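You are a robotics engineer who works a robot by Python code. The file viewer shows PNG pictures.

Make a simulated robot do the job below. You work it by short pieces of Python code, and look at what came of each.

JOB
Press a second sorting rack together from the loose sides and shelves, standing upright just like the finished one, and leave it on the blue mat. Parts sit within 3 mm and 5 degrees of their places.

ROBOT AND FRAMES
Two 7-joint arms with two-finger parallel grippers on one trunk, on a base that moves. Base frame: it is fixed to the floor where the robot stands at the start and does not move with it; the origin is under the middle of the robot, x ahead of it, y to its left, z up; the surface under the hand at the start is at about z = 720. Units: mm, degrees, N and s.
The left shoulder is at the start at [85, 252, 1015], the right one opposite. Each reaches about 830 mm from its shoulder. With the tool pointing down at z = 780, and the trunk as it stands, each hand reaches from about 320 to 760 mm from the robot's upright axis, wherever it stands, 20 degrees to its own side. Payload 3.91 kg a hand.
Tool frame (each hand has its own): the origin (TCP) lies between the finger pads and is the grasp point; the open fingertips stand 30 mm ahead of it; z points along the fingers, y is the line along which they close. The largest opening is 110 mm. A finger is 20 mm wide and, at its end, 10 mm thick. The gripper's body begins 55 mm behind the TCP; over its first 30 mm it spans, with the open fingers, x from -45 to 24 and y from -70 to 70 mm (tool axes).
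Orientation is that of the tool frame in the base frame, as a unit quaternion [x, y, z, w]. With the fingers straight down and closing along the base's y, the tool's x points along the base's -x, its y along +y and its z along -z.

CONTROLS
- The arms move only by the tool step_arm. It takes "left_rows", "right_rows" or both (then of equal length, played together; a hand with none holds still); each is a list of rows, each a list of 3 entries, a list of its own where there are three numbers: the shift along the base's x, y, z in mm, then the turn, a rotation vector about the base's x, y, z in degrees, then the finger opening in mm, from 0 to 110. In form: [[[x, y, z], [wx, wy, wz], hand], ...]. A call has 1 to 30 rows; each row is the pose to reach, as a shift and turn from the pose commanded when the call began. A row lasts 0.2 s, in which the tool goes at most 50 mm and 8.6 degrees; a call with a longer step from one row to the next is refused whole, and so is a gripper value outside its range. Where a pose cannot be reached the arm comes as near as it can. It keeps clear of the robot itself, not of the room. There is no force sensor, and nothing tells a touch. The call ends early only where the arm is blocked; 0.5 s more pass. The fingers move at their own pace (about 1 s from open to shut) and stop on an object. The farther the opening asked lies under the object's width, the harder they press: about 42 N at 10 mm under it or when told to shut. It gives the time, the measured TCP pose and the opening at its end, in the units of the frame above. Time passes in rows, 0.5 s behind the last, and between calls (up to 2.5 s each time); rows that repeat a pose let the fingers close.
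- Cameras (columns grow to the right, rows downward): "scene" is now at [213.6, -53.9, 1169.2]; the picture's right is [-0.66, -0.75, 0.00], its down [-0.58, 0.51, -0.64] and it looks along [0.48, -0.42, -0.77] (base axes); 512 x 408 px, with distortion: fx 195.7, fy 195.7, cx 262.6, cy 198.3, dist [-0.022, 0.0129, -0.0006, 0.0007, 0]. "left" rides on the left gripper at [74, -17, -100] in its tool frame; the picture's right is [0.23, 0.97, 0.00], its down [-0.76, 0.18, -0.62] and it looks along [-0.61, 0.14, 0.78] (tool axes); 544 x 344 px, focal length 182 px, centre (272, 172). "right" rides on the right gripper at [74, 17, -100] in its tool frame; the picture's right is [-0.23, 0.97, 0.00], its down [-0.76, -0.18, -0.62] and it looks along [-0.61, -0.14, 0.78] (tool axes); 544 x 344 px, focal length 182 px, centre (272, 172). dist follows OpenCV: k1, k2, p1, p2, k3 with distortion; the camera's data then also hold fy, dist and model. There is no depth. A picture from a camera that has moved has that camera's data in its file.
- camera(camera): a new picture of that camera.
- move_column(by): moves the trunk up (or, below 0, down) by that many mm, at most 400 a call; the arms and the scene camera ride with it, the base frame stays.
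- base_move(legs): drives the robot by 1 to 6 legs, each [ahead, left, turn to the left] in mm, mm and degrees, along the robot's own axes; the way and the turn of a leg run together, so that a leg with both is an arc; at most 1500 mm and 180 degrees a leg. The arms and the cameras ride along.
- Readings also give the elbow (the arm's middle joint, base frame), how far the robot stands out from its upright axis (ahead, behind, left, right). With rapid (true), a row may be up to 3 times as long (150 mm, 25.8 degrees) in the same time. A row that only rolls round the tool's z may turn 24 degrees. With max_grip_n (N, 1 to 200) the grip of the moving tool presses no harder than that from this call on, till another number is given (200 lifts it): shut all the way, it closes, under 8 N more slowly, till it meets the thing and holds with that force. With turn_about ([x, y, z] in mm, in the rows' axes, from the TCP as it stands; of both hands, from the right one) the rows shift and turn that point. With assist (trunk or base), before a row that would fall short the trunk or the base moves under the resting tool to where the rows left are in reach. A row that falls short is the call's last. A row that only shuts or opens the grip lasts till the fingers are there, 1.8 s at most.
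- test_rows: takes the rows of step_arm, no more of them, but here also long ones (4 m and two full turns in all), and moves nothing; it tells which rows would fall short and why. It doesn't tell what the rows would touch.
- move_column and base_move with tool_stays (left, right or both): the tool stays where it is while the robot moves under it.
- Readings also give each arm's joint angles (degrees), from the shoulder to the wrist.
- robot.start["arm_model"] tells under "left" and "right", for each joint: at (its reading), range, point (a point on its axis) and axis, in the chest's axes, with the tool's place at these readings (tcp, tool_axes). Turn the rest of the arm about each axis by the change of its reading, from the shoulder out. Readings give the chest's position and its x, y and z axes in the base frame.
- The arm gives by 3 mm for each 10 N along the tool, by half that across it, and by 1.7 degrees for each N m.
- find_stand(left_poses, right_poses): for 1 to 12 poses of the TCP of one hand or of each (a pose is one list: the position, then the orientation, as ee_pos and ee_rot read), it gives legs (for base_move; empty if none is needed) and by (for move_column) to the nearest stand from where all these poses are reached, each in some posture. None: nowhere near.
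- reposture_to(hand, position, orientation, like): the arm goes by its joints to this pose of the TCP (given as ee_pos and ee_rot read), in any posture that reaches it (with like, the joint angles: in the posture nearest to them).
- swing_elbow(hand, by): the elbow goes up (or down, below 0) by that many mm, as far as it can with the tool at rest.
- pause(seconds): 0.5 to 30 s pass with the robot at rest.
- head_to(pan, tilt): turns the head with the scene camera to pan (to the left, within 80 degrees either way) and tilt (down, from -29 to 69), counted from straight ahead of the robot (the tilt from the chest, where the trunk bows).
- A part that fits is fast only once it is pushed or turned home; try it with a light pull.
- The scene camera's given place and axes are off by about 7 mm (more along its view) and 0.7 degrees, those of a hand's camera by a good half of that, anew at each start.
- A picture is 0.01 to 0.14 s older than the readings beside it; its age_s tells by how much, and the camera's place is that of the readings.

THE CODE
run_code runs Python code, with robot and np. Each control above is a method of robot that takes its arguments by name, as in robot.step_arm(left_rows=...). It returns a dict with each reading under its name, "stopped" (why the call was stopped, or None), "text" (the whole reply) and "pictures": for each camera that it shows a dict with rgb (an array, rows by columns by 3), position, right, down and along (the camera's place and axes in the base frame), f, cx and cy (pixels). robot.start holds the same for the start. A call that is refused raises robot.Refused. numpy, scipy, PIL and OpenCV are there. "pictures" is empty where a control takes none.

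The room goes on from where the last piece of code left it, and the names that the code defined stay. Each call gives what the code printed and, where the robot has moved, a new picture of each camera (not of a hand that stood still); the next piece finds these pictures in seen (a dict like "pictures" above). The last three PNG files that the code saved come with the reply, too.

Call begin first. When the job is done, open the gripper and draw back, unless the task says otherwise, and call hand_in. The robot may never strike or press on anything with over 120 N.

Request:
begin()

```text
The code runs in /workdir/runs/start0.
time_s: 0.0
left_ee_pos: [431.1, -19.2, 1044.6]
left_ee_rot: [0.0, 1.0, 0.001, -0.001]
left_gripper_width: 110.0
left_joint angles: [136.8, 5.5, -65.1, 91.1, 103.7, -115.2, 91.3]
left_elbow: [411.3, 259.3, 1097.6]
right_ee_pos: [379.3, -487.3, 1023.6]
right_ee_rot: [0.0, 1.0, -0.001, 0.0]
right_gripper_width: 110.1
right_joint angles: [39.9, 102.3, 21.0, 107.9, 110.8, -110.1, 23.4]
right_elbow: [109.5, -576.0, 1097.5]
trunk travel left (down, up): [-275.0, 239.0]
robot x, y, heading: [3.0, -2.0, 0.2]
stands out: [493.0, 319.0, 323.0, 645.0]
chest position: [68.0, 0.1, 1025.7]
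chest axes: [[0.82, 0.0, -0.5723], [0.0, 1.0, 0.0], [0.5723, 0.0, 0.82]]
head pan, tilt: [-41.1, 50.3]
at 0 s; pictures: scene, right, left
```

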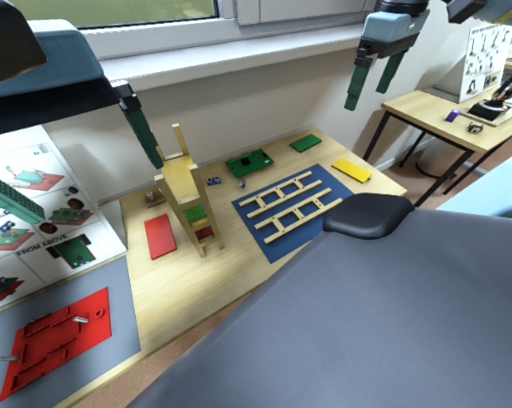

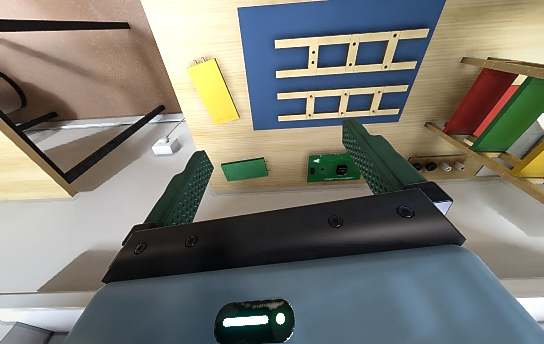

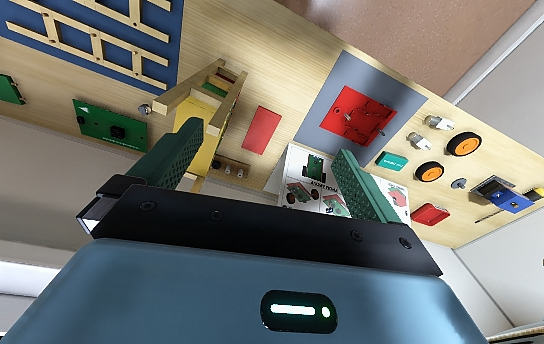

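```python
import numpy as np, cv2
from PIL import Image
print(robot.start.keys())
for k,v in robot.start['pictures'].items():
    print(k, {kk:(vv if kk!='rgb' else vv.shape) for kk,vv in v.items()})
print(robot.start['arm_model'])
def save(p, name, s=3, box=None):
    im = Image.fromarray(p['rgb'] if isinstance(p,dict) else p)
    if box: im = im.crop(box)
    im = im.resize((int(im.width*s), int(im.height*s)), Image.BICUBIC)
    im.save(name)
P=robot.start['pictures']
save(P['scene'],'a.png',4,(120,90,420,300))
save(P['right'],'b.png',3,(160,0,544,210))
save(P['left'],'c.png',3,(0,0,380,230))
```

```text
dict_keys(['stopped', 'text', 'time_s', 'left_ee_pos', 'left_ee_rot', 'left_gripper_width', 'left_joint angles', 'left_elbow', 'right_ee_pos', 'right_ee_rot', 'right_gripper_width', 'right_joint angles', 'right_elbow', 'trunk travel left (down, up)', 'robot x, y, heading', 'stands out', 'chest position', 'chest axes', 'head pan, tilt', 'pictures', 'arm_model'])
scene {'position': array([ 213.6,  -53.9, 1169.2]), 'right': array([-0.6578, -0.7532,  0.    ]), 'down': array([-0.5799,  0.5064, -0.6382]), 'along': array([ 0.4807, -0.4198, -0.7699]), 'f': 195.7, 'cx': 262.6, 'cy': 198.3, 'fy': 195.7, 'dist': array([-0.022 ,  0.0129, -0.0006,  0.0007,  0.    ]), 'model': 'radial', 'age_s': 0.105, 'rgb': (408, 512, 3)}
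right {'position': array([ 305. , -469.5, 1124.7]), 'right': array([ 2.278e-01,  9.737e-01, -2.000e-04]), 'down': array([ 0.7612, -0.1779,  0.6237]), 'along': array([ 0.6072, -0.1422, -0.7817]), 'f': 181.7, 'cx': 272.0, 'cy': 172.0, 'age_s': 0.089, 'rgb': (344, 544, 3)}
left {'position': array([ 358.4,  -36.4, 1145.2]), 'right': array([-0.2268,  0.974 ,  0.0013]), 'down': array([0.7622, 0.1766, 0.6227]), 'along': array([ 0.6063,  0.1421, -0.7825]), 'f': 181.7, 'cx': 272.0, 'cy': 172.0, 'age_s': 0.089, 'rgb': (344, 544, 3)}
{'left': {'at': [136.84, 5.48, -65.14, 91.09, 103.67, -115.17, 91.31], 'range': [[-66.0, 170.0], [-23.0, 147.0], [-147.0, 147.0], [2.0, 144.0], [-164.0, 164.0], [-115.0, 115.0], [-172.0, 172.0]], 'point': [[20.0, 182.0, 0.0], [20.0, 252.0, 0.0], [88.0, 261.5, 72.5], [239.2, 256.7, 252.2], [233.9, 170.1, 307.3], [179.5, -18.9, 377.7], [211.0, -18.9, 332.6]], 'axis': [[0.0, -1.0, 0.0], [-0.7295, 0.0, 0.684], [-0.6809, -0.0955, -0.7261], [0.6894, -0.4185, -0.5913], [0.2603, 0.9049, -0.3369], [-0.8198, 0.0228, -0.5721], [-0.5723, -0.0001, 0.8201]], 'slides': [False, False, False, False, False, False, False], 'tcp': [288.2, -18.9, 221.8], 'tool_axes': [[-0.8201, 0.0, -0.5723], [0.0, 1.0, 0.0001], [0.5723, 0.0001, -0.8201]]}, 'right': {'at': [39.86, 102.29, 21.03, 107.91, 110.81, -110.09, 23.44], 'range': [[-66.0, 170.0], [-23.0, 147.0], [-147.0, 147.0], [2.0, 144.0], [-164.0, 164.0], [-115.0, 115.0], [-172.0, 172.0]], 'point': [[20.0, -182.0, 0.0], [20.0, -252.0, 0.0], [6.4, -349.6, 16.3], [-10.6, -574.9, 80.4], [40.1, -565.4, 169.2], [146.7, -487.5, 331.2], [178.2, -487.5, 286.1]], 'axis': [[0.0, -1.0, 0.0], [-0.7676, 0.0, -0.6409], [-0.1364, -0.9771, 0.1634], [-0.8599, 0.1987, 0.4702], [0.51, 0.3731, 0.7751], [0.3256, -0.9177, 0.2276], [0.5725, -0.0002, -0.8199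]], 'slides': [False, False, False, False, False, False, False], 'tcp': [255.4, -487.5, 175.4], 'tool_axes': [[-0.8199, 0.0007, -0.5725], [0.0007, 1.0, 0.0002], [0.5725, -0.0002, -0.8199]]}}
at 0 s; pictures: a.png, b.png, c.png
```

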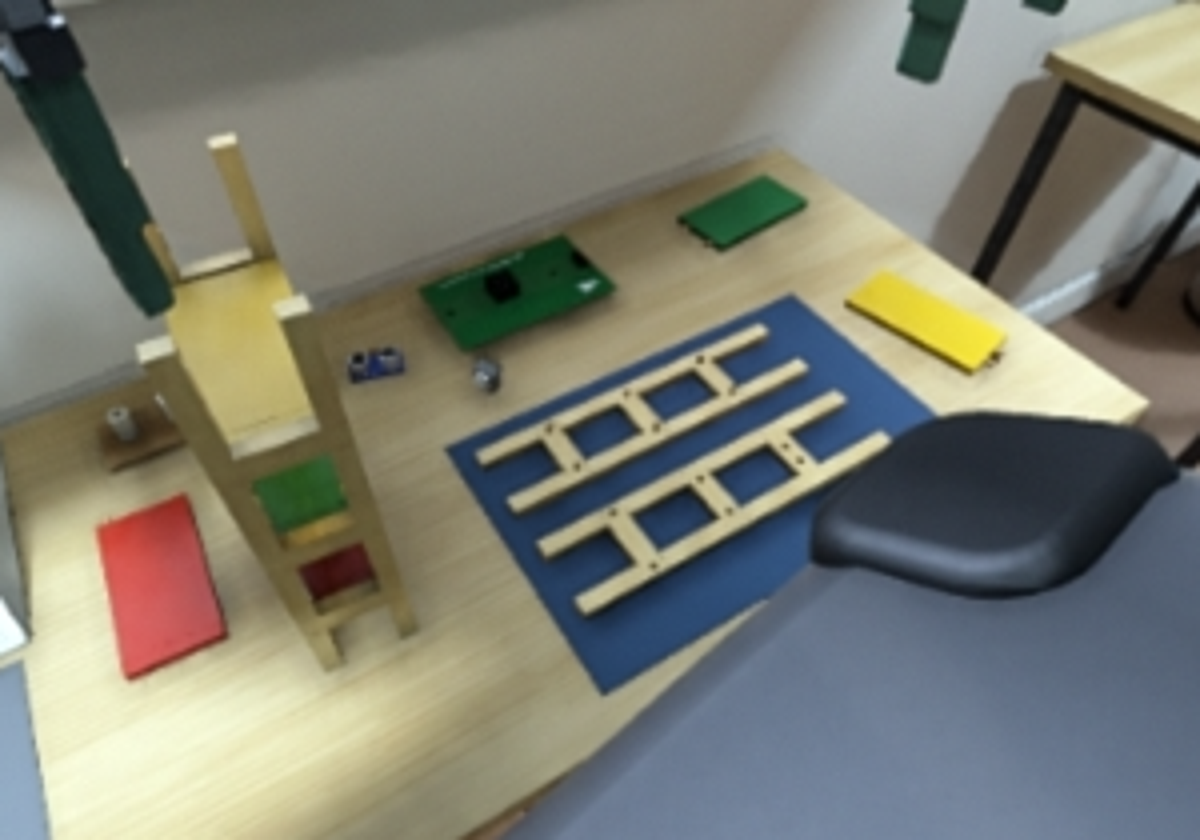

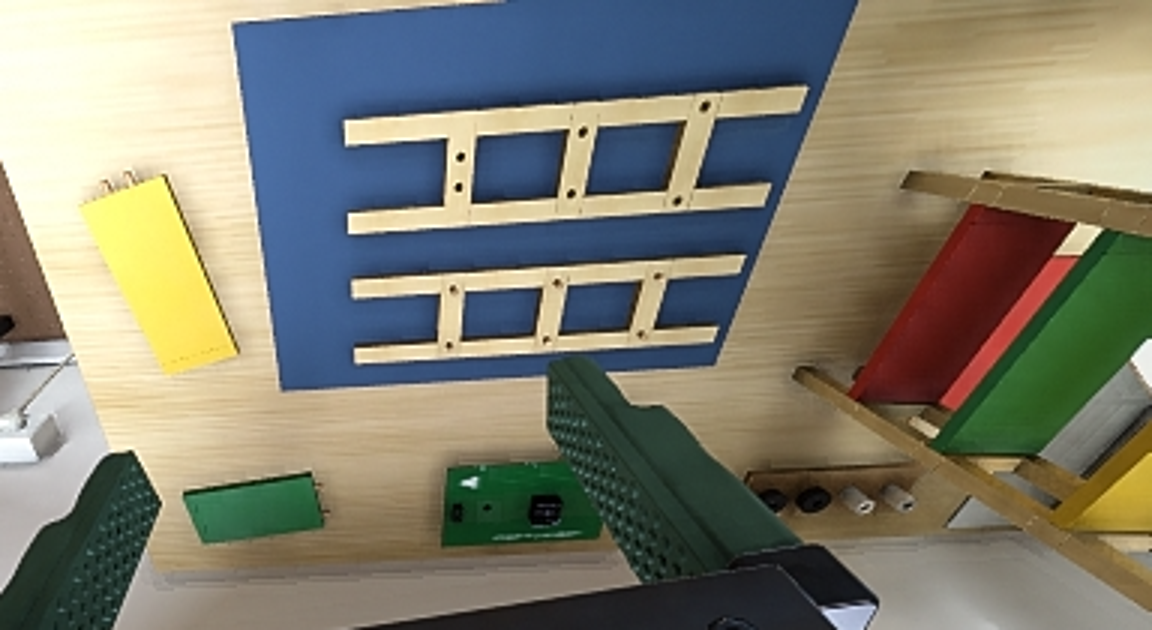

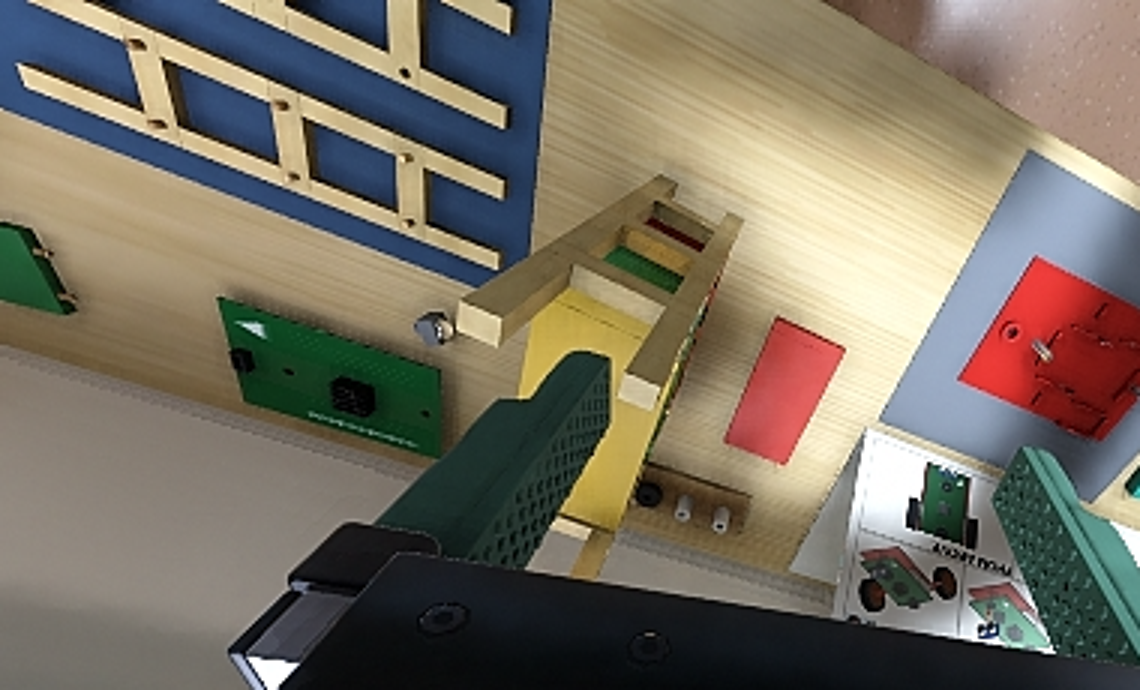

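```python
from scipy.spatial.transform import Rotation as Rot
np.set_printoptions(precision=1, suppress=True, linewidth=160)
def ray(p,u,v):
    x=(u-p['cx'])/p['f']; y=(v-p['cy'])/p.get('fy',p['f'])
    if 'dist' in p:
        K=np.array([[p['f'],0,p['cx']],[0,p.get('fy',p['f']),p['cy']],[0,0,1]])
        x,y=cv2.undistortPoints(np.array([[[u,v]]],float),K,np.array(p['dist']))[0,0]
    d=np.array(p['along'])+x*np.array(p['right'])+y*np.array(p['down'])
    return d/np.linalg.norm(d)
def onz(p,u,v,z=720):
    d=ray(p,u,v); o=np.array(p['position']); return o+d*(z-o[2])/d[2]
def proj(p,X):
    X=np.atleast_2d(np.array(X,float))-p['position']
    c=np.stack([X@p['right'],X@p['down'],X@p['along']],1)
    if 'dist' in p:
        K=np.array([[p['f'],0,p['cx']],[0,p.get('fy',p['f']),p['cy']],[0,0,1]])
        return cv2.projectPoints(c,np.zeros(3),np.zeros(3),K,np.array(p['dist']))[0][:,0]
    return np.stack([p['cx']+p['f']*c[:,0]/c[:,2],p['cy']+p['f']*c[:,1]/c[:,2]],1)
def tri(obs):
    A=np.zeros((3,3));b=np.zeros(3)
    for p,u,v in obs:
        d=ray(p,u,v);M=np.eye(3)-np.outer(d,d);A+=M;b+=M@p['position']
    X=np.linalg.solve(A,b)
    return X,[np.round(proj(p,X)[0]-[u,v],1) for p,u,v in obs]
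r=P['right']
def b(u,v,z=720): return onz(r,160+u/3,v/3,z)
for n,(u,v,z) in dict(mat1=(233,24,720),mat2=(281,390,720),mat3=(716,365,720),A1=(345,121,732),A2=(808,86,732),A3=(348,234,732),A4=(768,205,732),B1=(352,280,732),B2=(745,256,732),B3=(355,363,732),B4=(716,340,732),
  hy1=(460,157,732),hy2=(458,187,732),hg1=(583,132,732),hg2=(571,193,732),hr1=(705,105,732),hr2=(678,201,732),y1=(82,205,730),y2=(163,175,730),y3=(238,354,730),y4=(168,374,730),g1=(184,492,730),g2=(310,474,730),g3=(324,527,730),g4=(203,543,730),leg1=(905,180,720),leg2=(797,375,720)).items():
    print(n,b(u,v,z))
l=P['left']
for n,(u,v,z) in dict(r1=(778,318,730),r2=(845,349,730),r3=(784,464,730),r4=(725,440,730),leg1=(665,180,720),leg2=(735,215,720)).items():
    print(n,onz(l,u/3,v/3,z))
s=P['scene']
print(tri([(l,480/3,323/3),(s,120+292/4,90+307/4)]))
print(tri([(l,641/3,390/3),(s,120+155/4,90+350/4)]))
```

```text
mat1 [ 268.  -519.3  720. ]
mat2 [ 483.5 -556.6  720. ]
mat3 [ 540.3 -221.1  720. ]
A1 [ 323.9 -468.6  732. ]
A2 [ 367.9 -210.2  732. ]
A3 [ 382.7 -479.7  732. ]
A4 [ 427.  -217.2  732. ]
B1 [ 411.2 -483.2  732. ]
B2 [ 456.  -224.6  732. ]
B3 [ 469.8 -493.4  732. ]
B4 [ 512.8 -232.2  732. ]
hy1 [ 356.9 -404.8  732. ]
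hy2 [ 372.4 -407.4  732. ]
hg1 [ 361. -333.  732.]
hg2 [ 391.8 -338.9  732. ]
hr1 [ 363.8 -265.3  732. ]
hr2 [ 411.7 -273.   732. ]
y1 [ 328.2 -641.1  730. ]
y2 [ 324.8 -584.   730. ]
y3 [ 443.8 -577.4  730. ]
y4 [ 446.6 -635.   730. ]
g1 [ 553.9 -667.5  730. ]
g2 [ 560.8 -552.7  730. ]
g3 [ 621.9 -555.3  730. ]
g4 [ 614.8 -673.8  730. ]
leg1 [ 435.4 -128.1  720. ]
leg2 [ 563.7 -157.4  720. ]
r1 [500.5 -32.3 730. ]
r2 [512.3  23.2 730. ]
r3 [628.1  -2.8 730. ]
r4 [615.2 -57.9 730. ]
leg1 [ 431.  -122.6  720. ]
leg2 [441.1 -74.2 720. ]
(array([ 432.3, -117. ,  989.2]), [array([ 0.3, -0. ]), array([ 0.1, -0.2])])
(array([443.3, -72.2, 988.8]), [array([-0.1,  0. ]), array([-0.1,  0.1])])
at 0 s; pictures: none, as the robot has not moved
```

```python
S={}
def upd(res):
    for k,v in res.items():
        if k not in('pictures','text'): S[k]=v
    return res
upd(robot.start)
def pose(h): return np.array(S[h+'_ee_pos'],float), Rot.from_quat(S[h+'_ee_rot'])
CMD={h:list(pose(h)) for h in('left','right')}
GR={'left':110,'right':110}
DOWN=Rot.from_quat([0,1,0,0])
def Rz(a): return Rot.from_euler('z',a,degrees=True)
def Rx(a): return Rot.from_euler('x',a,degrees=True)
def Ry(a): return Rot.from_euler('y',a,degrees=True)
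def resync(h): CMD[h]=list(pose(h))
def mkrows(h,wps,step=30,astep=6):
    p0,R0=CMD[h]; rows=[]; pc,Rc=p0,R0; g=GR[h]
    for wp in wps:
        p,R=wp[0],wp[1]
        p=pc if p is None else np.array(p,float); R=Rc if R is None else R
        if len(wp)>2 and wp[2] is not None: g=wp[2]
        rv=(R*Rc.inv()).as_rotvec()
        n=max(1,int(np.ceil(max(np.linalg.norm(p-pc)/step,np.degrees(np.linalg.norm(rv))/astep)-1e-6)))
        for i in range(1,n+1):
            rows.append((pc+(p-pc)*i/n,Rot.from_rotvec(rv*i/n)*Rc,g))
        pc,Rc=p,R
    return rows
def rel(h,rows):
    p0,R0=CMD[h]
    return [[list(map(float,p-p0)),list(map(float,np.degrees((R*R0.inv()).as_rotvec()))),float(g)] for p,R,g in rows]
def report(h):
    p,R=pose(h); pc,Rc=CMD[h]
    print(h,'pos',p,'err',p-pc,'roterr',np.degrees((R*Rc.inv()).as_rotvec()),'grip',S[h+'_gripper_width'],'J',np.array(S[h+'_joint angles']).round(0),'elb',np.array(S[h+'_elbow']).round(0))
def path(h,wps,step=30,astep=6,quiet=False,**kw):
    rows=mkrows(h,wps,step,astep); res=None
    while rows:
        ch,rows=rows[:30],rows[30:]
        res=upd(robot.step_arm(**{h+'_rows':rel(h,ch)},**kw))
        CMD[h]=[ch[-1][0],ch[-1][1]]; GR[h]=ch[-1][2]
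        if res['stopped']:
            print('STOPPED',res['stopped']); print(res['text']); report(h); resync(h); return res
    if not quiet: report(h)
    return res
def go(h,p=None,R=None,g=None,**kw): return path(h,[(p,R,g)],**kw)
def test(h,wps):
    rows=mkrows(h,wps,1e4,170)
    res=robot.test_rows(**{h+'_rows':rel(h,rows)}); print(res['text'])
def cam(c): return robot.camera(camera=c)['pictures'][c]
res=go('right',[400,-400,860],DOWN)
print(res['text'])
V={}
V['r1']=cam('right'); save(V['r1'],'a.png',3,(60,0,544,260))
```

```text
right pos [ 396.4 -399.9  862.1] err [-3.6  0.1  2.1] roterr [-0.2  0.   0. ] grip 110.1 J [ 19. 108.  13. 126. 103. -77.  39.] elb [ 144. -568. 1116.]
time_s: 2.0
left_ee_pos: [430.9, -19.4, 1044.7]
left_ee_rot: [0.0, 1.0, 0.001, -0.001]
left_gripper_width: 110.0
left_joint angles: [137.0, 5.4, -65.1, 91.0, 103.8, -115.3, 91.3]
left_elbow: [407.1, 256.3, 1096.2]
right_ee_pos: [396.4, -399.9, 862.1]
right_ee_rot: [0.0, 1.0, -0.002, 0.0]
right_gripper_width: 110.1
right_joint angles: [19.2, 108.3, 13.3, 125.5, 102.6, -77.3, 38.7]
right_elbow: [143.5, -567.8, 1116.0]
right joints allow a turn about the tool's z of: [150.0, -210.0]
trunk travel left (down, up): [-275.0, 239.0]
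robot x, y, heading: [3.0, -2.0, 0.2]
stands out: [493.0, 319.0, 322.0, 644.0]
chest position: [69.2, 1.0, 1025.2]
chest axes: [[0.8195, 0.0, -0.5731], [0.0, 1.0, 0.0001], [0.5731, -0.0001, 0.8195]]
head pan, tilt: [-41.1, 50.3]
at 2 s; pictures: scene, right, a.png
```

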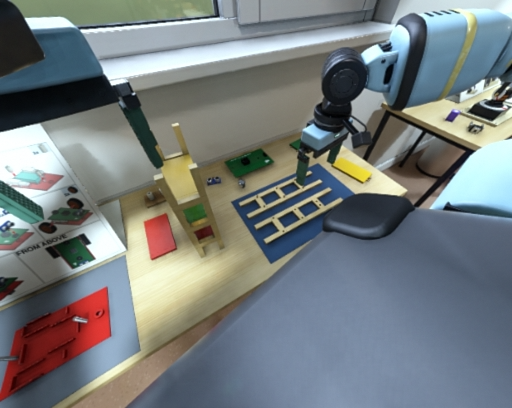

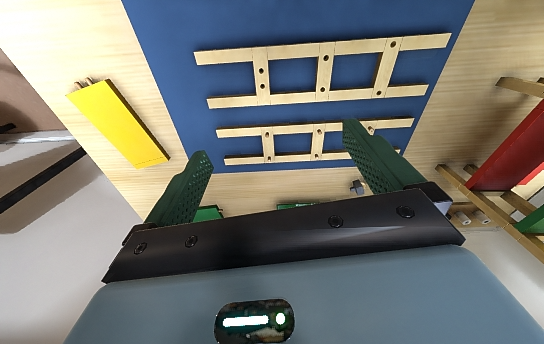

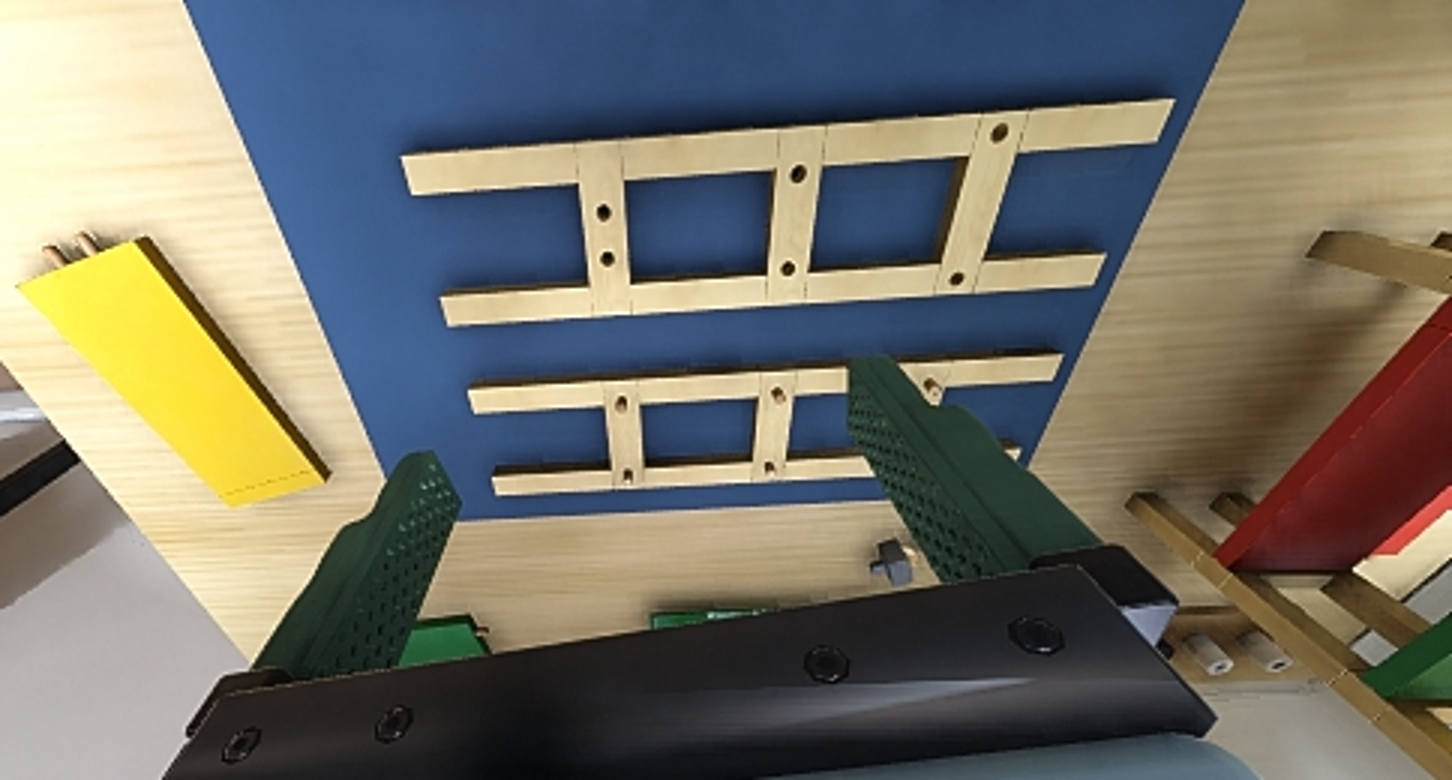

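```python
def cam(c):
    res=upd(robot.camera(camera=c)); return res['pictures'][c]
V['r1b']=cam('right'); report('right')
upd(robot.pause(seconds=1)); report('right')
go('right',[470,-400,820],DOWN)
V['r2']=cam('right'); save(V['r2'],'a.png',3,(60,0,544,260)); report('right')
go('right',[520,-340,820],DOWN)
V['r3']=cam('right'); save(V['r3'],'b.png',3,(60,0,544,260)); report('right')
```

```text
right pos [ 396.4 -399.9  862.1] err [-3.6  0.1  2.1] roterr [-0.2  0.   0. ] grip 110.1 J [ 19. 108.  13. 126. 103. -77.  39.] elb [ 144. -568. 1116.]
right pos [ 396.5 -400.   862.3] err [-3.5  0.   2.3] roterr [-0.1  0.   0. ] grip 110.1 J [ 19. 108.  13. 126. 103. -77.  39.] elb [ 141. -565. 1113.]
right pos [ 466.  -400.7  820.2] err [-4.  -0.7  0.2] roterr [-0.1  0.1  0. ] grip 110.1 J [ -3. 120.  23. 112. 107. -64.  34.] elb [ 216. -531. 1135.]
right pos [ 466.  -400.7  820.2] err [-4.  -0.7  0.2] roterr [-0.1  0.1  0. ] grip 110.1 J [ -3. 120.  23. 112. 107. -64.  34.] elb [ 216. -531. 1135.]
right pos [ 517.4 -340.6  822.2] err [-2.6 -0.6  2.2] roterr [-0.2  0.1 -0.1] grip 110.1 J [-14. 134.  31. 104. 113. -60.  37.] elb [ 284. -480. 1151.]
right pos [ 517.4 -340.6  822.2] err [-2.6 -0.6  2.2] roterr [-0.2  0.1 -0.1] grip 110.1 J [-14. 134.  31. 104. 113. -60.  37.] elb [ 284. -480. 1151.]
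at 5 s; pictures: scene, right, a.png, b.png
```

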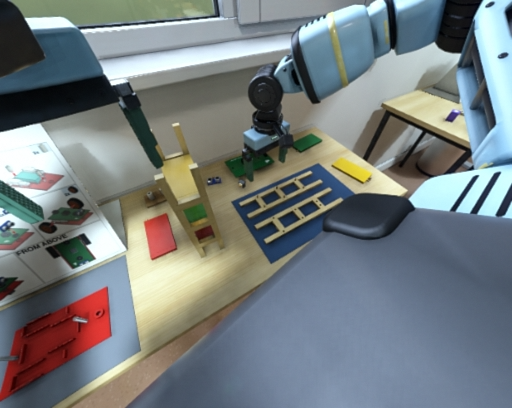

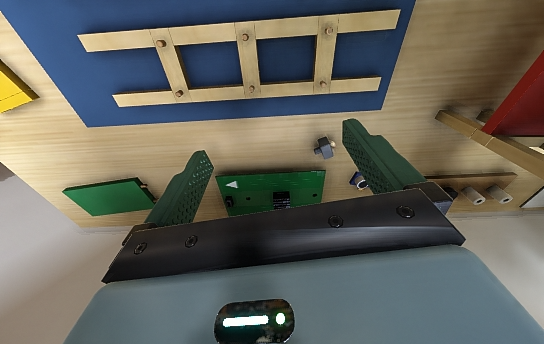

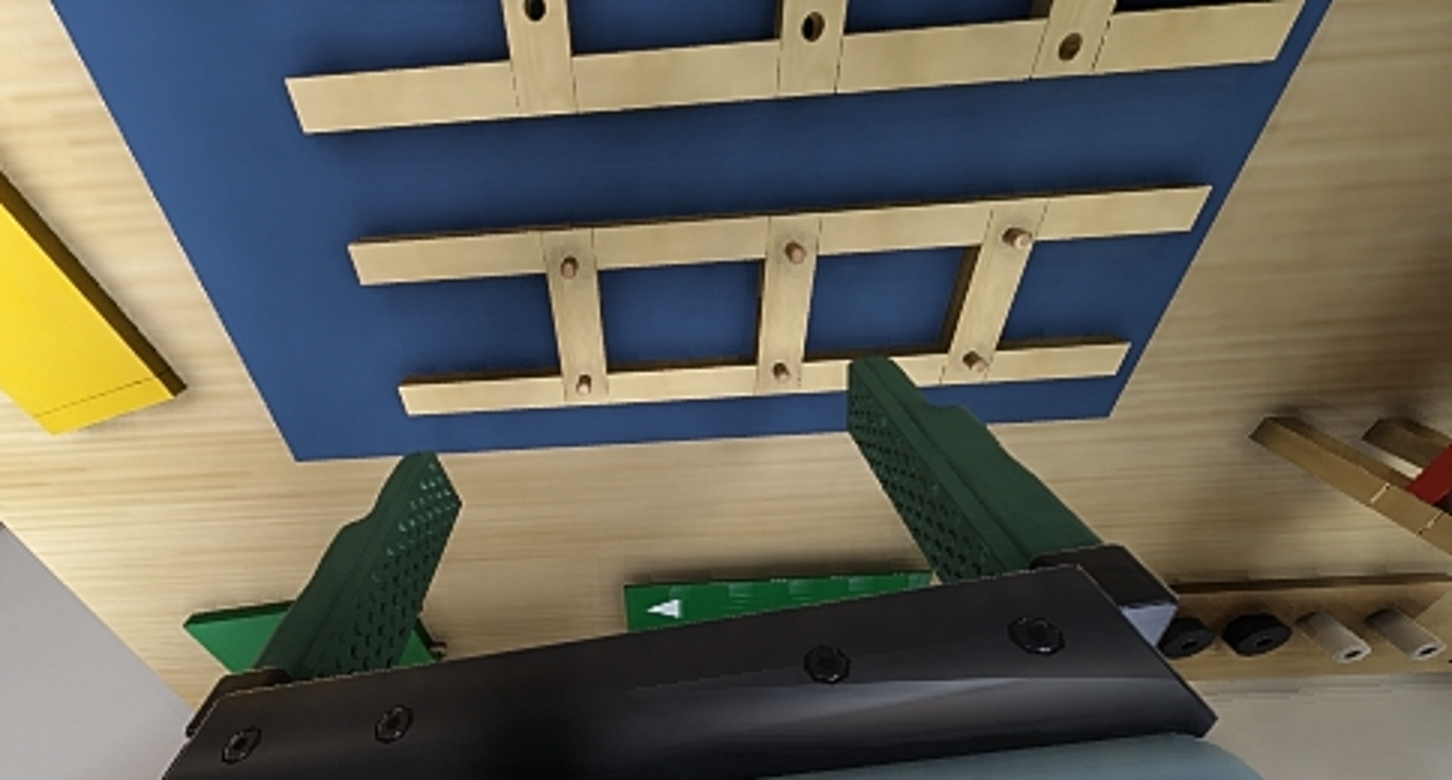

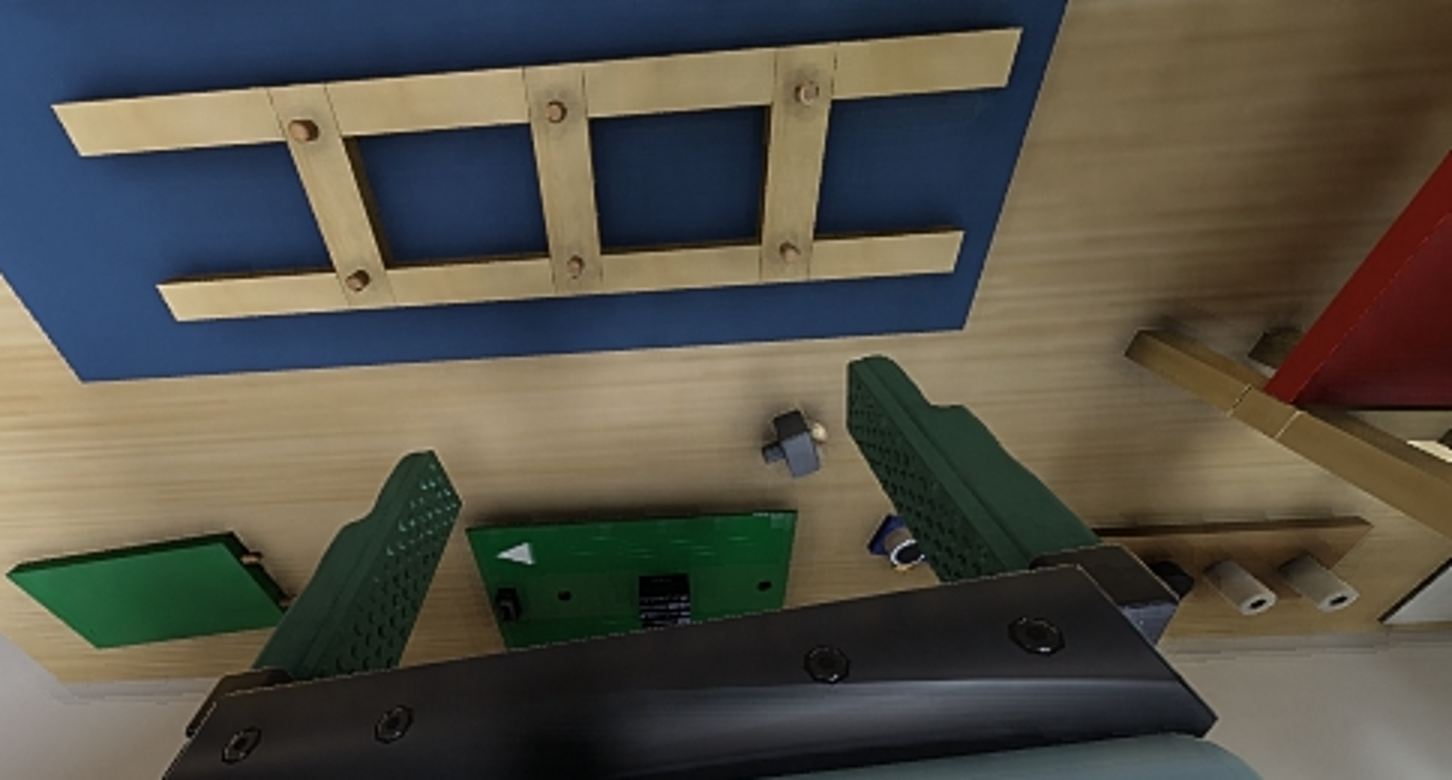

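```python
import pickle
def snap(h,name=None):
    p=dict(cam(h))
    if h!='scene':
        p['tp'],p['tR']=pose(h); p['hand']=h; p['grip']=S[h+'_gripper_width']
    if name: V[name]=p
    return p
# nominal mounts from a reading
def mount_of(p):
    Rc=np.stack([p['right'],p['down'],p['along']],1)
    return p['tR'].inv().apply(p['position']-p['tp']), p['tR'].inv()*Rot.from_matrix(Rc)
M0={}
for h in('right','left'):
    p=snap(h,h[0]+'0'); M0[h]=mount_of(p); print(h,M0[h][0],np.round(M0[h][1].as_matrix().T*1000))
def lookpose(h,C,R,dist,uv=(272,85)):
    t,Rm=M0[h]
    d=np.array([(uv[0]-272)/181.7,(uv[1]-172)/181.7,1]); d/=np.linalg.norm(d)
    dw=(R*Rm).apply(d); cp=np.array(C)-dw*dist
    return cp-R.apply(t)
C=[418,-350,730]
cands=[(Rz(-45)*DOWN),(DOWN),(Rz(45)*DOWN),(Rz(90)*DOWN),(Rz(135)*DOWN),Rz(90)*Ry(25)*DOWN,Rz(90)*Ry(-25)*DOWN,Ry(25)*DOWN,Ry(-25)*DOWN,Rx(25)*DOWN]
for R in cands:
    p=lookpose('right',C,R,220); print(p, R.apply([0,0,1]).round(2), 'wrist',p-190*R.apply([0,0,1]))
    test('right',[(p,R)])
```

```text
right [  73.5   16.9 -100.5] [[-227.  974.   -4.]
 [-760. -179. -624.]
 [-608. -139.  781.]]
left [  72.9  -17.  -100.4] [[ 227.  974.    1.]
 [-761.  178. -624.]
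 [-608.  141.  781.]]
[ 431.2 -372.2  843.8] [ 0.  0. -1.] wrist [ 431.2 -372.2 1033.8]
every row is in reach
[ 443.1 -356.4  843.8] [ 0.  0. -1.] wrist [ 443.1 -356.4 1033.8]
every row is in reach
[ 440.2 -336.8  843.8] [ 0.  0. -1.] wrist [ 440.2 -336.8 1033.8]
every row is in reach
[ 424.4 -324.9  843.8] [ 0.  0. -1.] wrist [ 424.4 -324.9 1033.8]
every row is in reach
[ 404.8 -327.8  843.8] [ 0.  0. -1.] wrist [ 404.8 -327.8 1033.8]
every row is in reach
[ 424.4 -279.2  822.6] [-0.  -0.4 -0.9] wrist [ 424.4 -198.9  994.8]
every row is in reach
[ 424.4 -375.4  843.7] [ 0.   0.4 -0.9] wrist [ 424.4 -455.7 1015.9]
every row is in reach
[ 488.8 -356.4  822.6] [-0.4  0.  -0.9] wrist [ 569.1 -356.4  994.8]
every row is in reach
[ 392.6 -356.4  843.7] [ 0.4  0.  -0.9] wrist [ 312.3 -356.4 1015.9]
right hand would fall short: row 1 (row 1: joint 4 at its end (1 is at the shoulder); short by 4.0 mm and 1.0 degrees; the last pose is in reach with the trunk moved by 50.0 mm; with assist the robot looks for a place from which the rows are in reach)
[ 443.1 -403.9  830.5] [ 0.   0.4 -0.9] wrist [ 443.1 -484.2 1002.7]
every row is in reach
at 5 s; pictures: scene
```

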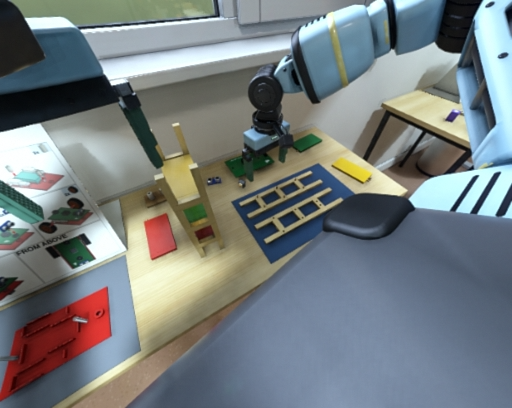

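```python
cands=[DOWN,(Rz(-45)*DOWN),Rx(25)*DOWN,Ry(-18)*DOWN,Ry(12)*DOWN,(Rz(45)*DOWN),(Rz(90)*DOWN),Rz(90)*Ry(-28)*DOWN,Rz(90)*Rx(-18)*DOWN,(Rz(135)*DOWN)]
ims=[]
for i,R in enumerate(cands):
    p=lookpose('right',C,R,220)
    res=go('right',p,R)
    if res['stopped']: break
    upd(robot.pause(seconds=0.5))
    q=snap('right','cal%d'%i); ims.append(q['rgb'][:230]); print(mount_of(q)[0],np.degrees((mount_of(q)[1]*M0['right'][1].inv()).as_rotvec()).round(2))
while len(ims)%3: ims.append(np.zeros_like(ims[0]))
Image.fromarray(np.vstack([np.hstack(ims[i:i+3]) for i in range(0,len(ims),3)])).save('a.png')
```

```text
right pos [ 440.7 -357.3  843.6] err [-2.4 -0.9 -0.2] roterr [-0.1 -0.1  0. ] grip 110.1 J [  1. 123.  24. 120. 107. -65.  43.] elb [ 214. -525. 1156.]
[  72.4   19.5 -101.1] [0.2 0.1 0.1]
right pos [ 429.8 -372.   844.8] err [-1.4  0.2  1. ] roterr [-0.  -0.1 -0.2] grip 110.1 J [  7. 123.  16. 122. 108. -63.  85.] elb [ 196. -526. 1166.]
[  74.2   19.2 -100.3] [ 0.2  0.1 -0.2]
right pos [ 442.1 -404.7  830.3] err [-1.  -0.8 -0.2] roterr [ 0.2 -0.1  0.1] grip 110.1 J [  3. 103.  22. 108. 122. -68.  15.] elb [ 154. -575. 1070.]
[  72.9   19.3 -100.2] [ 0.4  0.1 -0.1]
right pos [ 405.2 -357.9  846. ] err [-1.5 -1.5  0. ] roterr [ 0.1  0.1 -0.1] grip 110.1 J [ 17. 101.  17. 139.  80. -70.  55.] elb [ 132. -578. 1072.]
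[ 74.2  17.9 -99.4] [ 0.2  0.1 -0. ]
right pos [ 464.1 -357.3  836.5] err [-2.1 -0.9  0.4] roterr [ 0.1  0.2 -0.1] grip 110.1 J [-11. 129.  30. 106. 119. -73.  33.] elb [ 265. -498. 1152.]
[ 72.2  18.  -99.7] [ 0.4  0.1 -0. ]
right pos [ 438.5 -338.3  842.7] err [-1.7 -1.5 -1.1] roterr [ 0.1  0.1 -0.3] grip 110.1 J [ -5. 120.  32. 122. 105. -69.   2.] elb [ 221. -531. 1139.]
[  72.4   17.2 -100.7] [0.2 0.1 0. ]
right pos [ 423.2 -324.2  844.7] err [-1.2  0.7  0.9] roterr [0.  0.2 0.2] grip 110.1 J [ -6. 119.  35. 125. 103. -70. -39.] elb [ 219. -536. 1134.]
[ 73.5  16.5 -99.2] [0.3 0.1 0.1]
right pos [ 423.  -383.4  842.5] err [-1.4 -2.1  0.2] roterr [ 0.2 -0.   0.2] grip 110.1 J [ -4.  96.  35. 113. 119. -73. -69.] elb [ 137. -580. 1039.]
[ 72.3  17.7 -98.6] [-0.1 -0.1  0.1]
right pos [ 388.7 -324.7  842. ] err [-0.2  0.2  1.8] roterr [-0.1  0.4  0.1] grip 110.1 J [ -0. 102.  34. 144.  78. -72. -26.] elb [ 156. -576. 1070.]
[ 74.3  17.6 -98.5] [0.2 0.2 0. ]
right pos [ 403.5 -329.8  843.6] err [-1.3 -2.  -0.2] roterr [ 0.2 -0.1  0.1] grip 110.1 J [ -7. 114.  38. 129. 100. -74. -82.] elb [ 204. -548. 1110.]
[ 72.2  16.  -99.6] [0.2 0.2 0.1]
at 28 s; pictures: scene, right, a.png
```

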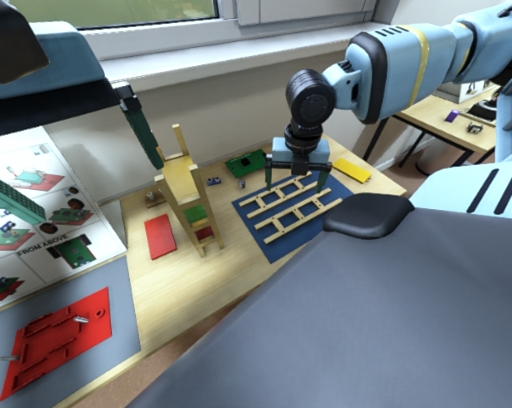

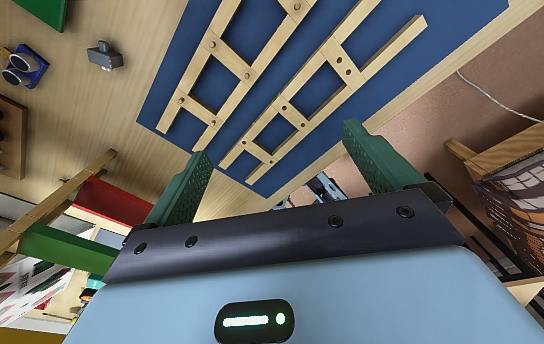

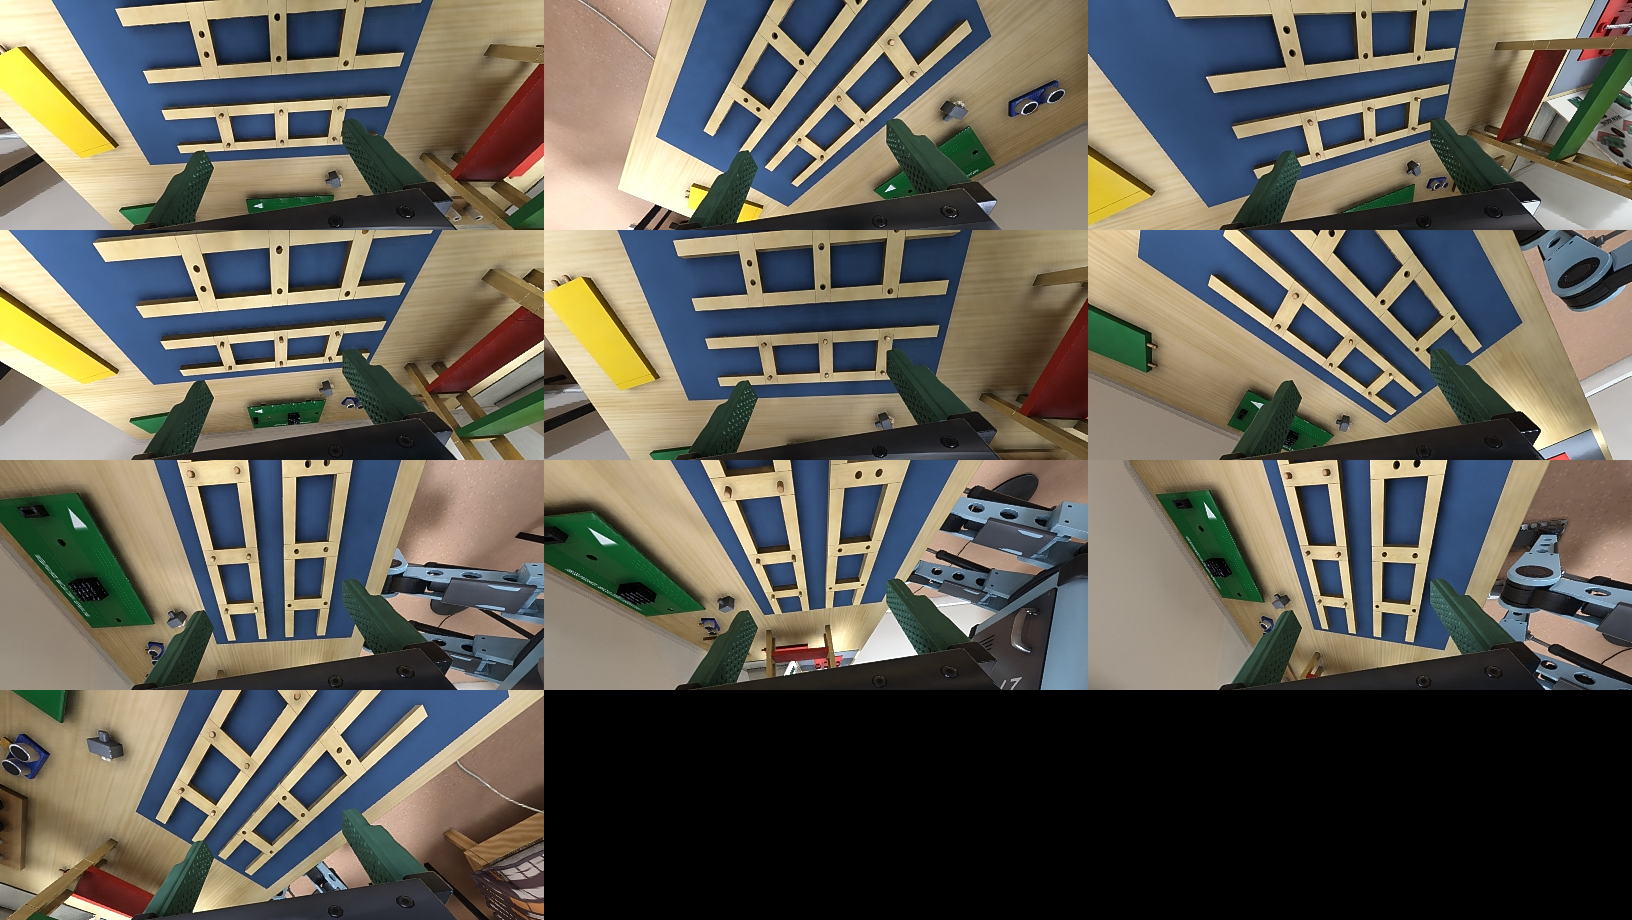

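```python
from scipy.optimize import least_squares
from scipy.ndimage import map_coordinates, gaussian_filter
def nomR(h):
    s=1 if h=='right' else -1
    al=np.array([-0.607,-0.142*s,0.782]); al/=np.linalg.norm(al)
    rt=np.array([-0.2275*s,0.9738,0]); rt-=al*(rt@al); rt/=np.linalg.norm(rt)
    return Rot.from_matrix(np.stack([rt,np.cross(al,rt),al],1))
MN={'right':(np.array([74,17,-100.]),nomR('right')),'left':(np.array([74,-17,-100.]),nomR('left'))}
def camR(p): return Rot.from_matrix(np.stack([p['right'],p['down'],p['along']],1))
def tcp_from_cam(p):
    t,Rm=MN[p['hand']]; R=camR(p)*Rm.inv(); return np.array(p['position'])-R.apply(t),R
for i,R in enumerate(cands):
    q=V['cal%d'%i]; pc=lookpose('right',C,R,220); t,Rt=tcp_from_cam(q)
    print(t-pc, np.degrees((Rt*R.inv()).as_rotvec()).round(2).tolist(), '   read',q['tp']-pc)
CAL={'right':np.zeros(7),'left':np.zeros(7)}
def cal(p,c=None,dp=None):
    if 'hand' not in p: return p
    c=CAL[p['hand']] if c is None else c
    R=camR(p); t,Rt=tcp_from_cam(p)
    pos=np.array(p['position'])+Rt.apply(c[:3]); R2=R*Rot.from_rotvec(np.radians(c[3:6]))
    if dp is not None:
        dR=Rot.from_rotvec(np.radians(dp[3:])); pos=t+dR.apply(pos-t)+dp[:3]; R2=dR*R2
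    M=R2.as_matrix(); q=dict(p); q.update(position=pos,right=M[:,0],down=M[:,1],along=M[:,2],f=p['f']+c[6]); q.pop('hand')
    return q
mR=np.zeros((344,544),np.uint8)
cv2.fillPoly(mR,[np.array([(0,344),(55,344),(100,275),(118,230),(142,218),(172,170),(195,146),(210,148),(218,168),(200,215),(350,192),(338,145),(339,116),(358,114),(385,130),(425,178),(445,182),(470,240),(544,330),(544,344)])],1)
MASK={'right':mR,'left':mR[:,::-1].copy()}
def side_segs(x,y,yaw,z,L,W,w,r1,r2,r3,rw):
    # local u along the length (0 at the -y end, to L), v across
    R=Rz(yaw); f=lambda u,v: np.array([x,y,z])+R.apply([v,u-L/2,0])
    sg=[]
    def add(a,b,n): sg.append((f(*a),f(*b),R.apply([n[1],n[0],0])))  # n: outward
    for s in(-1,1):
        add((3,s*W/2),(L-3,s*W/2),(0,s))
        e=[0,r1-rw/2,r1+rw/2,r2-rw/2,r2+rw/2,r3-rw/2,r3+rw/2,L]
        for k in range(4): add((e[2*k]+4,s*(W/2-w)),(e[2*k+1]-4,s*(W/2-w)),(0,-s))
        add((0,s*(W/2-2.5)),(0,s*(W/2-w+2.5)),(-1,0)); add((L,s*(W/2-2.5)),(L,s*(W/2-w+2.5)),(1,0))
        for r in(r1,r2,r3): add((r+s*rw/2,-W/2+w+4),(r+s*rw/2,W/2-w-4),(s,0))
    return sg
def samp(sg,ns=None,ds=4):
    if ns is None: ns=[max(2,int(np.linalg.norm(b_-a_)/ds)) for a_,b_,n in sg]
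    X=np.vstack([a_+(b_-a_)*np.linspace(0,1,k)[:,None] for (a_,b_,n),k in zip(sg,ns)])
    T=np.vstack([np.tile((b_-a_)/np.linalg.norm(b_-a_),(k,1)) for (a_,b_,n),k in zip(sg,ns)])
    N=np.vstack([np.tile(n,(k,1)) for (a_,b_,n),k in zip(sg,ns)])
    return X,T,N,ns
def find_edges(q,img,X,T,N,mask=None,rng=4,thr=12,pol=1):
    u=proj(q,X); t=proj(q,X+T)-u; t/=np.linalg.norm(t,axis=1)[:,None]
    n=np.stack([-t[:,1],t[:,0]],1); n*=np.sign(((proj(q,X+N)-u)*n).sum(1))[:,None]
    H,W=img.shape
    ok=(u[:,0]>4)&(u[:,0]<W-4)&(u[:,1]>4)&(u[:,1]<H-4)&((X-q['position'])@q['along']>20)
    if mask is not None: ok&=mask[np.clip(u[:,1].astype(int),0,H-1),np.clip(u[:,0].astype(int),0,W-1)]==0
    s=np.arange(-rng-0.75,rng+0.76,0.25); pr=0
    for k in(-1,0,1):
        pts=u[:,None,:]+s[None,:,None]*n[:,None,:]+k*t[:,None,:]*0.8-0.5
        pr=pr+map_coordinates(img,[pts[...,1],pts[...,0]],order=3,mode='nearest')/3
    g=(pr[:,:-4]-pr[:,4:]); g=np.abs(g) if pol==0 else g*pol; sc=s[2:-2]
    j=np.argmax(g[:,1:-1],1)+1; i=np.arange(len(j)); g0,g1,g2=g[i,j-1],g[i,j],g[i,j+1]
    den=g0-2*g1+g2; ok&=(g1>thr)&(g1>=g0)&(g1>=g2)
    off=sc[j]+0.25*np.where(den<0,0.5*(g0-g2)/np.minimum(den,-1e-6),0)
    return ok,u+off[:,None]*n,n
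def red(p): return gaussian_filter(p['rgb'][...,0].astype(float),0.5)
views=['cal%d'%i for i in range(10)]+['r1b','r2','r3']
for k in('r1b','r2','r3'): V[k]=dict(V[k]); V[k]['hand']='right'
th=np.array([375.4,-344,-9.7,418+45,-358.5,-9.7, 732,264,60,14,69,138,207,18]+[0]*7,float)
def model(th): return side_segs(*th[0:3],*th[6:14])+side_segs(*th[3:6],*th[6:14])
ns=samp(model(th))[3]
for it,rng in enumerate([5,4,3,2,1.5]):
    X,T,N,_=samp(model(th),ns)
    E=[find_edges(cal(V[k],th[14:21]),red(V[k]),X,T,N,MASK['right'],rng,20) for k in views]
    def fres(th):
        X=samp(model(th),ns)[0]
        return np.concatenate([((proj(cal(V[k],th[14:21]),X[ok])-e[ok])*n[ok]).sum(1) for k,(ok,e,n) in zip(views,E)]+[th[20:21]*30])
    sol=least_squares(fres,th,loss='soft_l1',f_scale=0.5); th=sol.x
    print(np.round(th,2).tolist(),np.median(np.abs(sol.fun)),len(sol.fun))
X=samp(model(th),ns)[0]
for k,(ok,e,n) in zip(views,E): print(k,ok.sum(),np.median(np.abs(((proj(cal(V[k],th[14:21]),X[ok])-e[ok])*n[ok]).sum(1))).round(2))
```

```text
[-1.   1.7  1.1] [-0.07, 0.01, -0.01]    read [-2.6 -0.8 -0. ]
[0.4 2.1 1.3] [-0.01, -0.09, 0.02]    read [-1.2  0.2  1. ]
[0.3 1.2 1.2] [-0.02, -0.26, 0.06]    read [-0.9 -0.6  0.1]
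[-0.7  0.3 -1.7] [0.2, 0.07, 0.1]    read [-0.8 -0.7 -1.1]
[ 0.1 -0.1 -0.2] [0.05, 0.04, -0.15]    read [-1.7 -0.8  0.4]
[-0.9 -0.1 -0.4] [0.11, 0.15, -0.2]    read [-1.9 -1.5 -1.1]
[-0.4  1.3  0.2] [0.1, 0.14, -0.03]    read [-1.1  0.7  0.9]
[-2.6  0.6  0. ] [0.09, 0.14, 0.13]    read [-1.5 -1.8  0.1]
[-0.1 -0.1  0.3] [-0.03, 0.39, 0.18]    read [0.1 0.3 2. ]
[-1.6  0.1 -0.6] [0.02, 0.2, -0.05]    read [-1.1 -1.8 -0.1]
[375.75, -343.07, -10.05, 463.08, -357.79, -9.99, 730.89, 262.89, 59.84, 12.06, 69.4, 139.95, 207.54, 16.04, 1.06, -0.57, 2.13, -0.16, -0.06, 0.38, -0.01] 0.2715646863191664 5062
[375.74, -343.03, -10.05, 463.07, -357.74, -10.0, 730.92, 262.82, 59.85, 12.07, 69.36, 139.91, 207.46, 15.98, 1.07, -0.54, 2.09, -0.16, -0.06, 0.39, -0.01] 0.2705186938974389 5092
[375.74, -343.03, -10.05, 463.07, -357.74, -10.0, 730.92, 262.82, 59.85, 12.07, 69.36, 139.9, 207.46, 15.98, 1.07, -0.54, 2.09, -0.16, -0.06, 0.39, -0.01] 0.27054161991470377 5092
[375.74, -343.06, -10.04, 463.08, -357.75, -9.99, 730.88, 262.79, 59.85, 12.07, 69.39, 139.93, 207.46, 15.97, 1.07, -0.34, 2.18, -0.18, -0.1, 0.36, -0.01] 0.26975976715998967 5071
[375.76, -343.08, -10.05, 463.09, -357.79, -9.98, 730.72, 262.71, 59.84, 12.06, 69.43, 139.96, 207.48, 15.97, 1.0, -0.03, 2.37, -0.18, -0.16, 0.34, -0.0] 0.26221924807927577 4968
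cal0 413 0.48
cal1 408 0.21
cal2 407 0.26
cal3 443 0.46
cal4 415 0.2
cal5 404 0.31
cal6 378 0.29
cal7 272 1.21
cal8 383 0.19
cal9 404 0.2
r1b 443 0.12
r2 342 0.17
r3 255 0.22
at 28 s; pictures: none, as the robot has not moved
```

```python
th2=np.concatenate([th,np.zeros(6*len(views))])
def camv(t,i): return cal(V[views[i]],t[14:21],t[21+6*i:27+6*i])
from scipy.sparse import lil_matrix
for it,rng in enumerate([3,2,1.5]):
    X,T,N,_=samp(model(th2),ns)
    E=[find_edges(camv(th2,i),red(V[k]),X,T,N,MASK['right'],rng,20) for i,k in enumerate(views)]
    def fres(t):
        X=samp(model(t),ns)[0]
        return np.concatenate([((proj(camv(t,i),X[ok])-e[ok])*n[ok]).sum(1) for i,(ok,e,n) in enumerate(E)]+[t[20:21]*0.5,(t[21:].reshape(-1,6)/[.7,.7,.7,.12,.12,.12]).ravel()*0.45])
    sol=least_squares(fres,th2,loss='soft_l1',f_scale=0.7,max_nfev=15); th2=sol.x
    print(np.round(th2[:21],2).tolist(),np.median(np.abs(sol.fun)),len(sol.fun))
np.set_printoptions(precision=2)
for i,k in enumerate(views):
    d=th2[21+6*i:27+6*i]
    if i<10:
        t,Rt=tcp_from_cam(V[k]); pc=lookpose('right',C,cands[i],220)
        print(k,d,' true-cmd',t+d[:3]-pc,' true-read',t+d[:3]-V[k]['tp'])
CAL['right']=th2[14:21].copy()
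def ortho(q,x0,x1,y0,y1,z,s=5):
    xs=np.arange(x1,x0,-1/s)-0.5/s; ys=np.arange(y1,y0,-1/s)-0.5/s
    XX,YY=np.meshgrid(xs,ys,indexing='ij'); u=proj(q,np.stack([XX.ravel(),YY.ravel(),np.full(XX.size,z)],1))-0.5
    return cv2.remap(q['rgb'],u[:,0].reshape(XX.shape).astype(np.float32),u[:,1].reshape(XX.shape).astype(np.float32),cv2.INTER_CUBIC)
Image.fromarray(ortho(camv(th2,10),310,530,-510,-200,th2[6],4)).save('a.png')
Image.fromarray(ortho(camv(th2,8),310,530,-510,-200,th2[6],4)).save('b.png')
```

```text
[375.65, -343.32, -9.61, 463.23, -357.24, -9.6, 732.09, 263.24, 59.93, 12.09, 69.31, 139.99, 207.73, 16.04, 1.37, -1.39, 0.7, -0.21, 0.31, 0.12, 0.03] 0.08362957879594678 5170
[375.64, -343.34, -9.6, 463.23, -357.24, -9.59, 732.06, 263.26, 59.94, 12.09, 69.31, 140.0, 207.75, 16.05, 1.37, -1.4, 0.73, -0.21, 0.32, 0.11, 0.0] 0.08317157852251922 5174
[375.64, -343.35, -9.6, 463.23, -357.25, -9.59, 732.08, 263.24, 59.93, 12.09, 69.31, 139.99, 207.73, 16.04, 1.38, -1.41, 0.72, -0.21, 0.31, 0.11, 0.02] 0.08318287292205516 5171
cal0 [-0.67 -0.58 -0.33  0.05 -0.01  0.  ]  true-cmd [-1.65  1.14  0.77]  true-read [0.91 1.98 0.78]
cal1 [-0.25 -0.68 -0.42 -0.01  0.03 -0.06]  true-cmd [0.12 1.39 0.83]  true-read [ 1.33  1.18 -0.15]
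cal2 [-0.07 -0.4  -0.31  0.14 -0.01 -0.02]  true-cmd [0.18 0.78 0.94]  true-read [1.03 1.41 0.8 ]
cal3 [ 0.36  0.03  0.72 -0.02 -0.05 -0.06]  true-cmd [-0.39  0.33 -1.  ]  true-read [0.37 1.06 0.09]
cal4 [-0.26  0.47  0.31  0.04 -0.01  0.08]  true-cmd [-0.16  0.4   0.14]  true-read [ 1.51  1.23 -0.24]
cal5 [-0.51  0.17  0.13  0.04  0.03  0.06]  true-cmd [-1.39  0.02 -0.27]  true-read [0.53 1.54 0.85]
cal6 [-0.4   0.02 -0.28 -0.02  0.03 -0.01]  true-cmd [-0.77  1.33 -0.1 ]  true-read [ 0.29  0.58 -0.99]
cal7 [ 1.33 -0.18  0.22 -0.03 -0.14 -0.08]  true-cmd [-1.23  0.45  0.26]  true-read [0.23 2.24 0.11]
cal8 [ 0.08  0.42  0.72 -0.02  0.01  0.03]  true-cmd [0.02 0.37 1.01]  true-read [-0.09  0.02 -0.98]
cal9 [ 0.17 -0.6   0.33  0.01 -0.01  0.04]  true-cmd [-1.41 -0.5  -0.23]  true-read [-0.33  1.32 -0.11]
at 28 s; pictures: a.png, b.png
```

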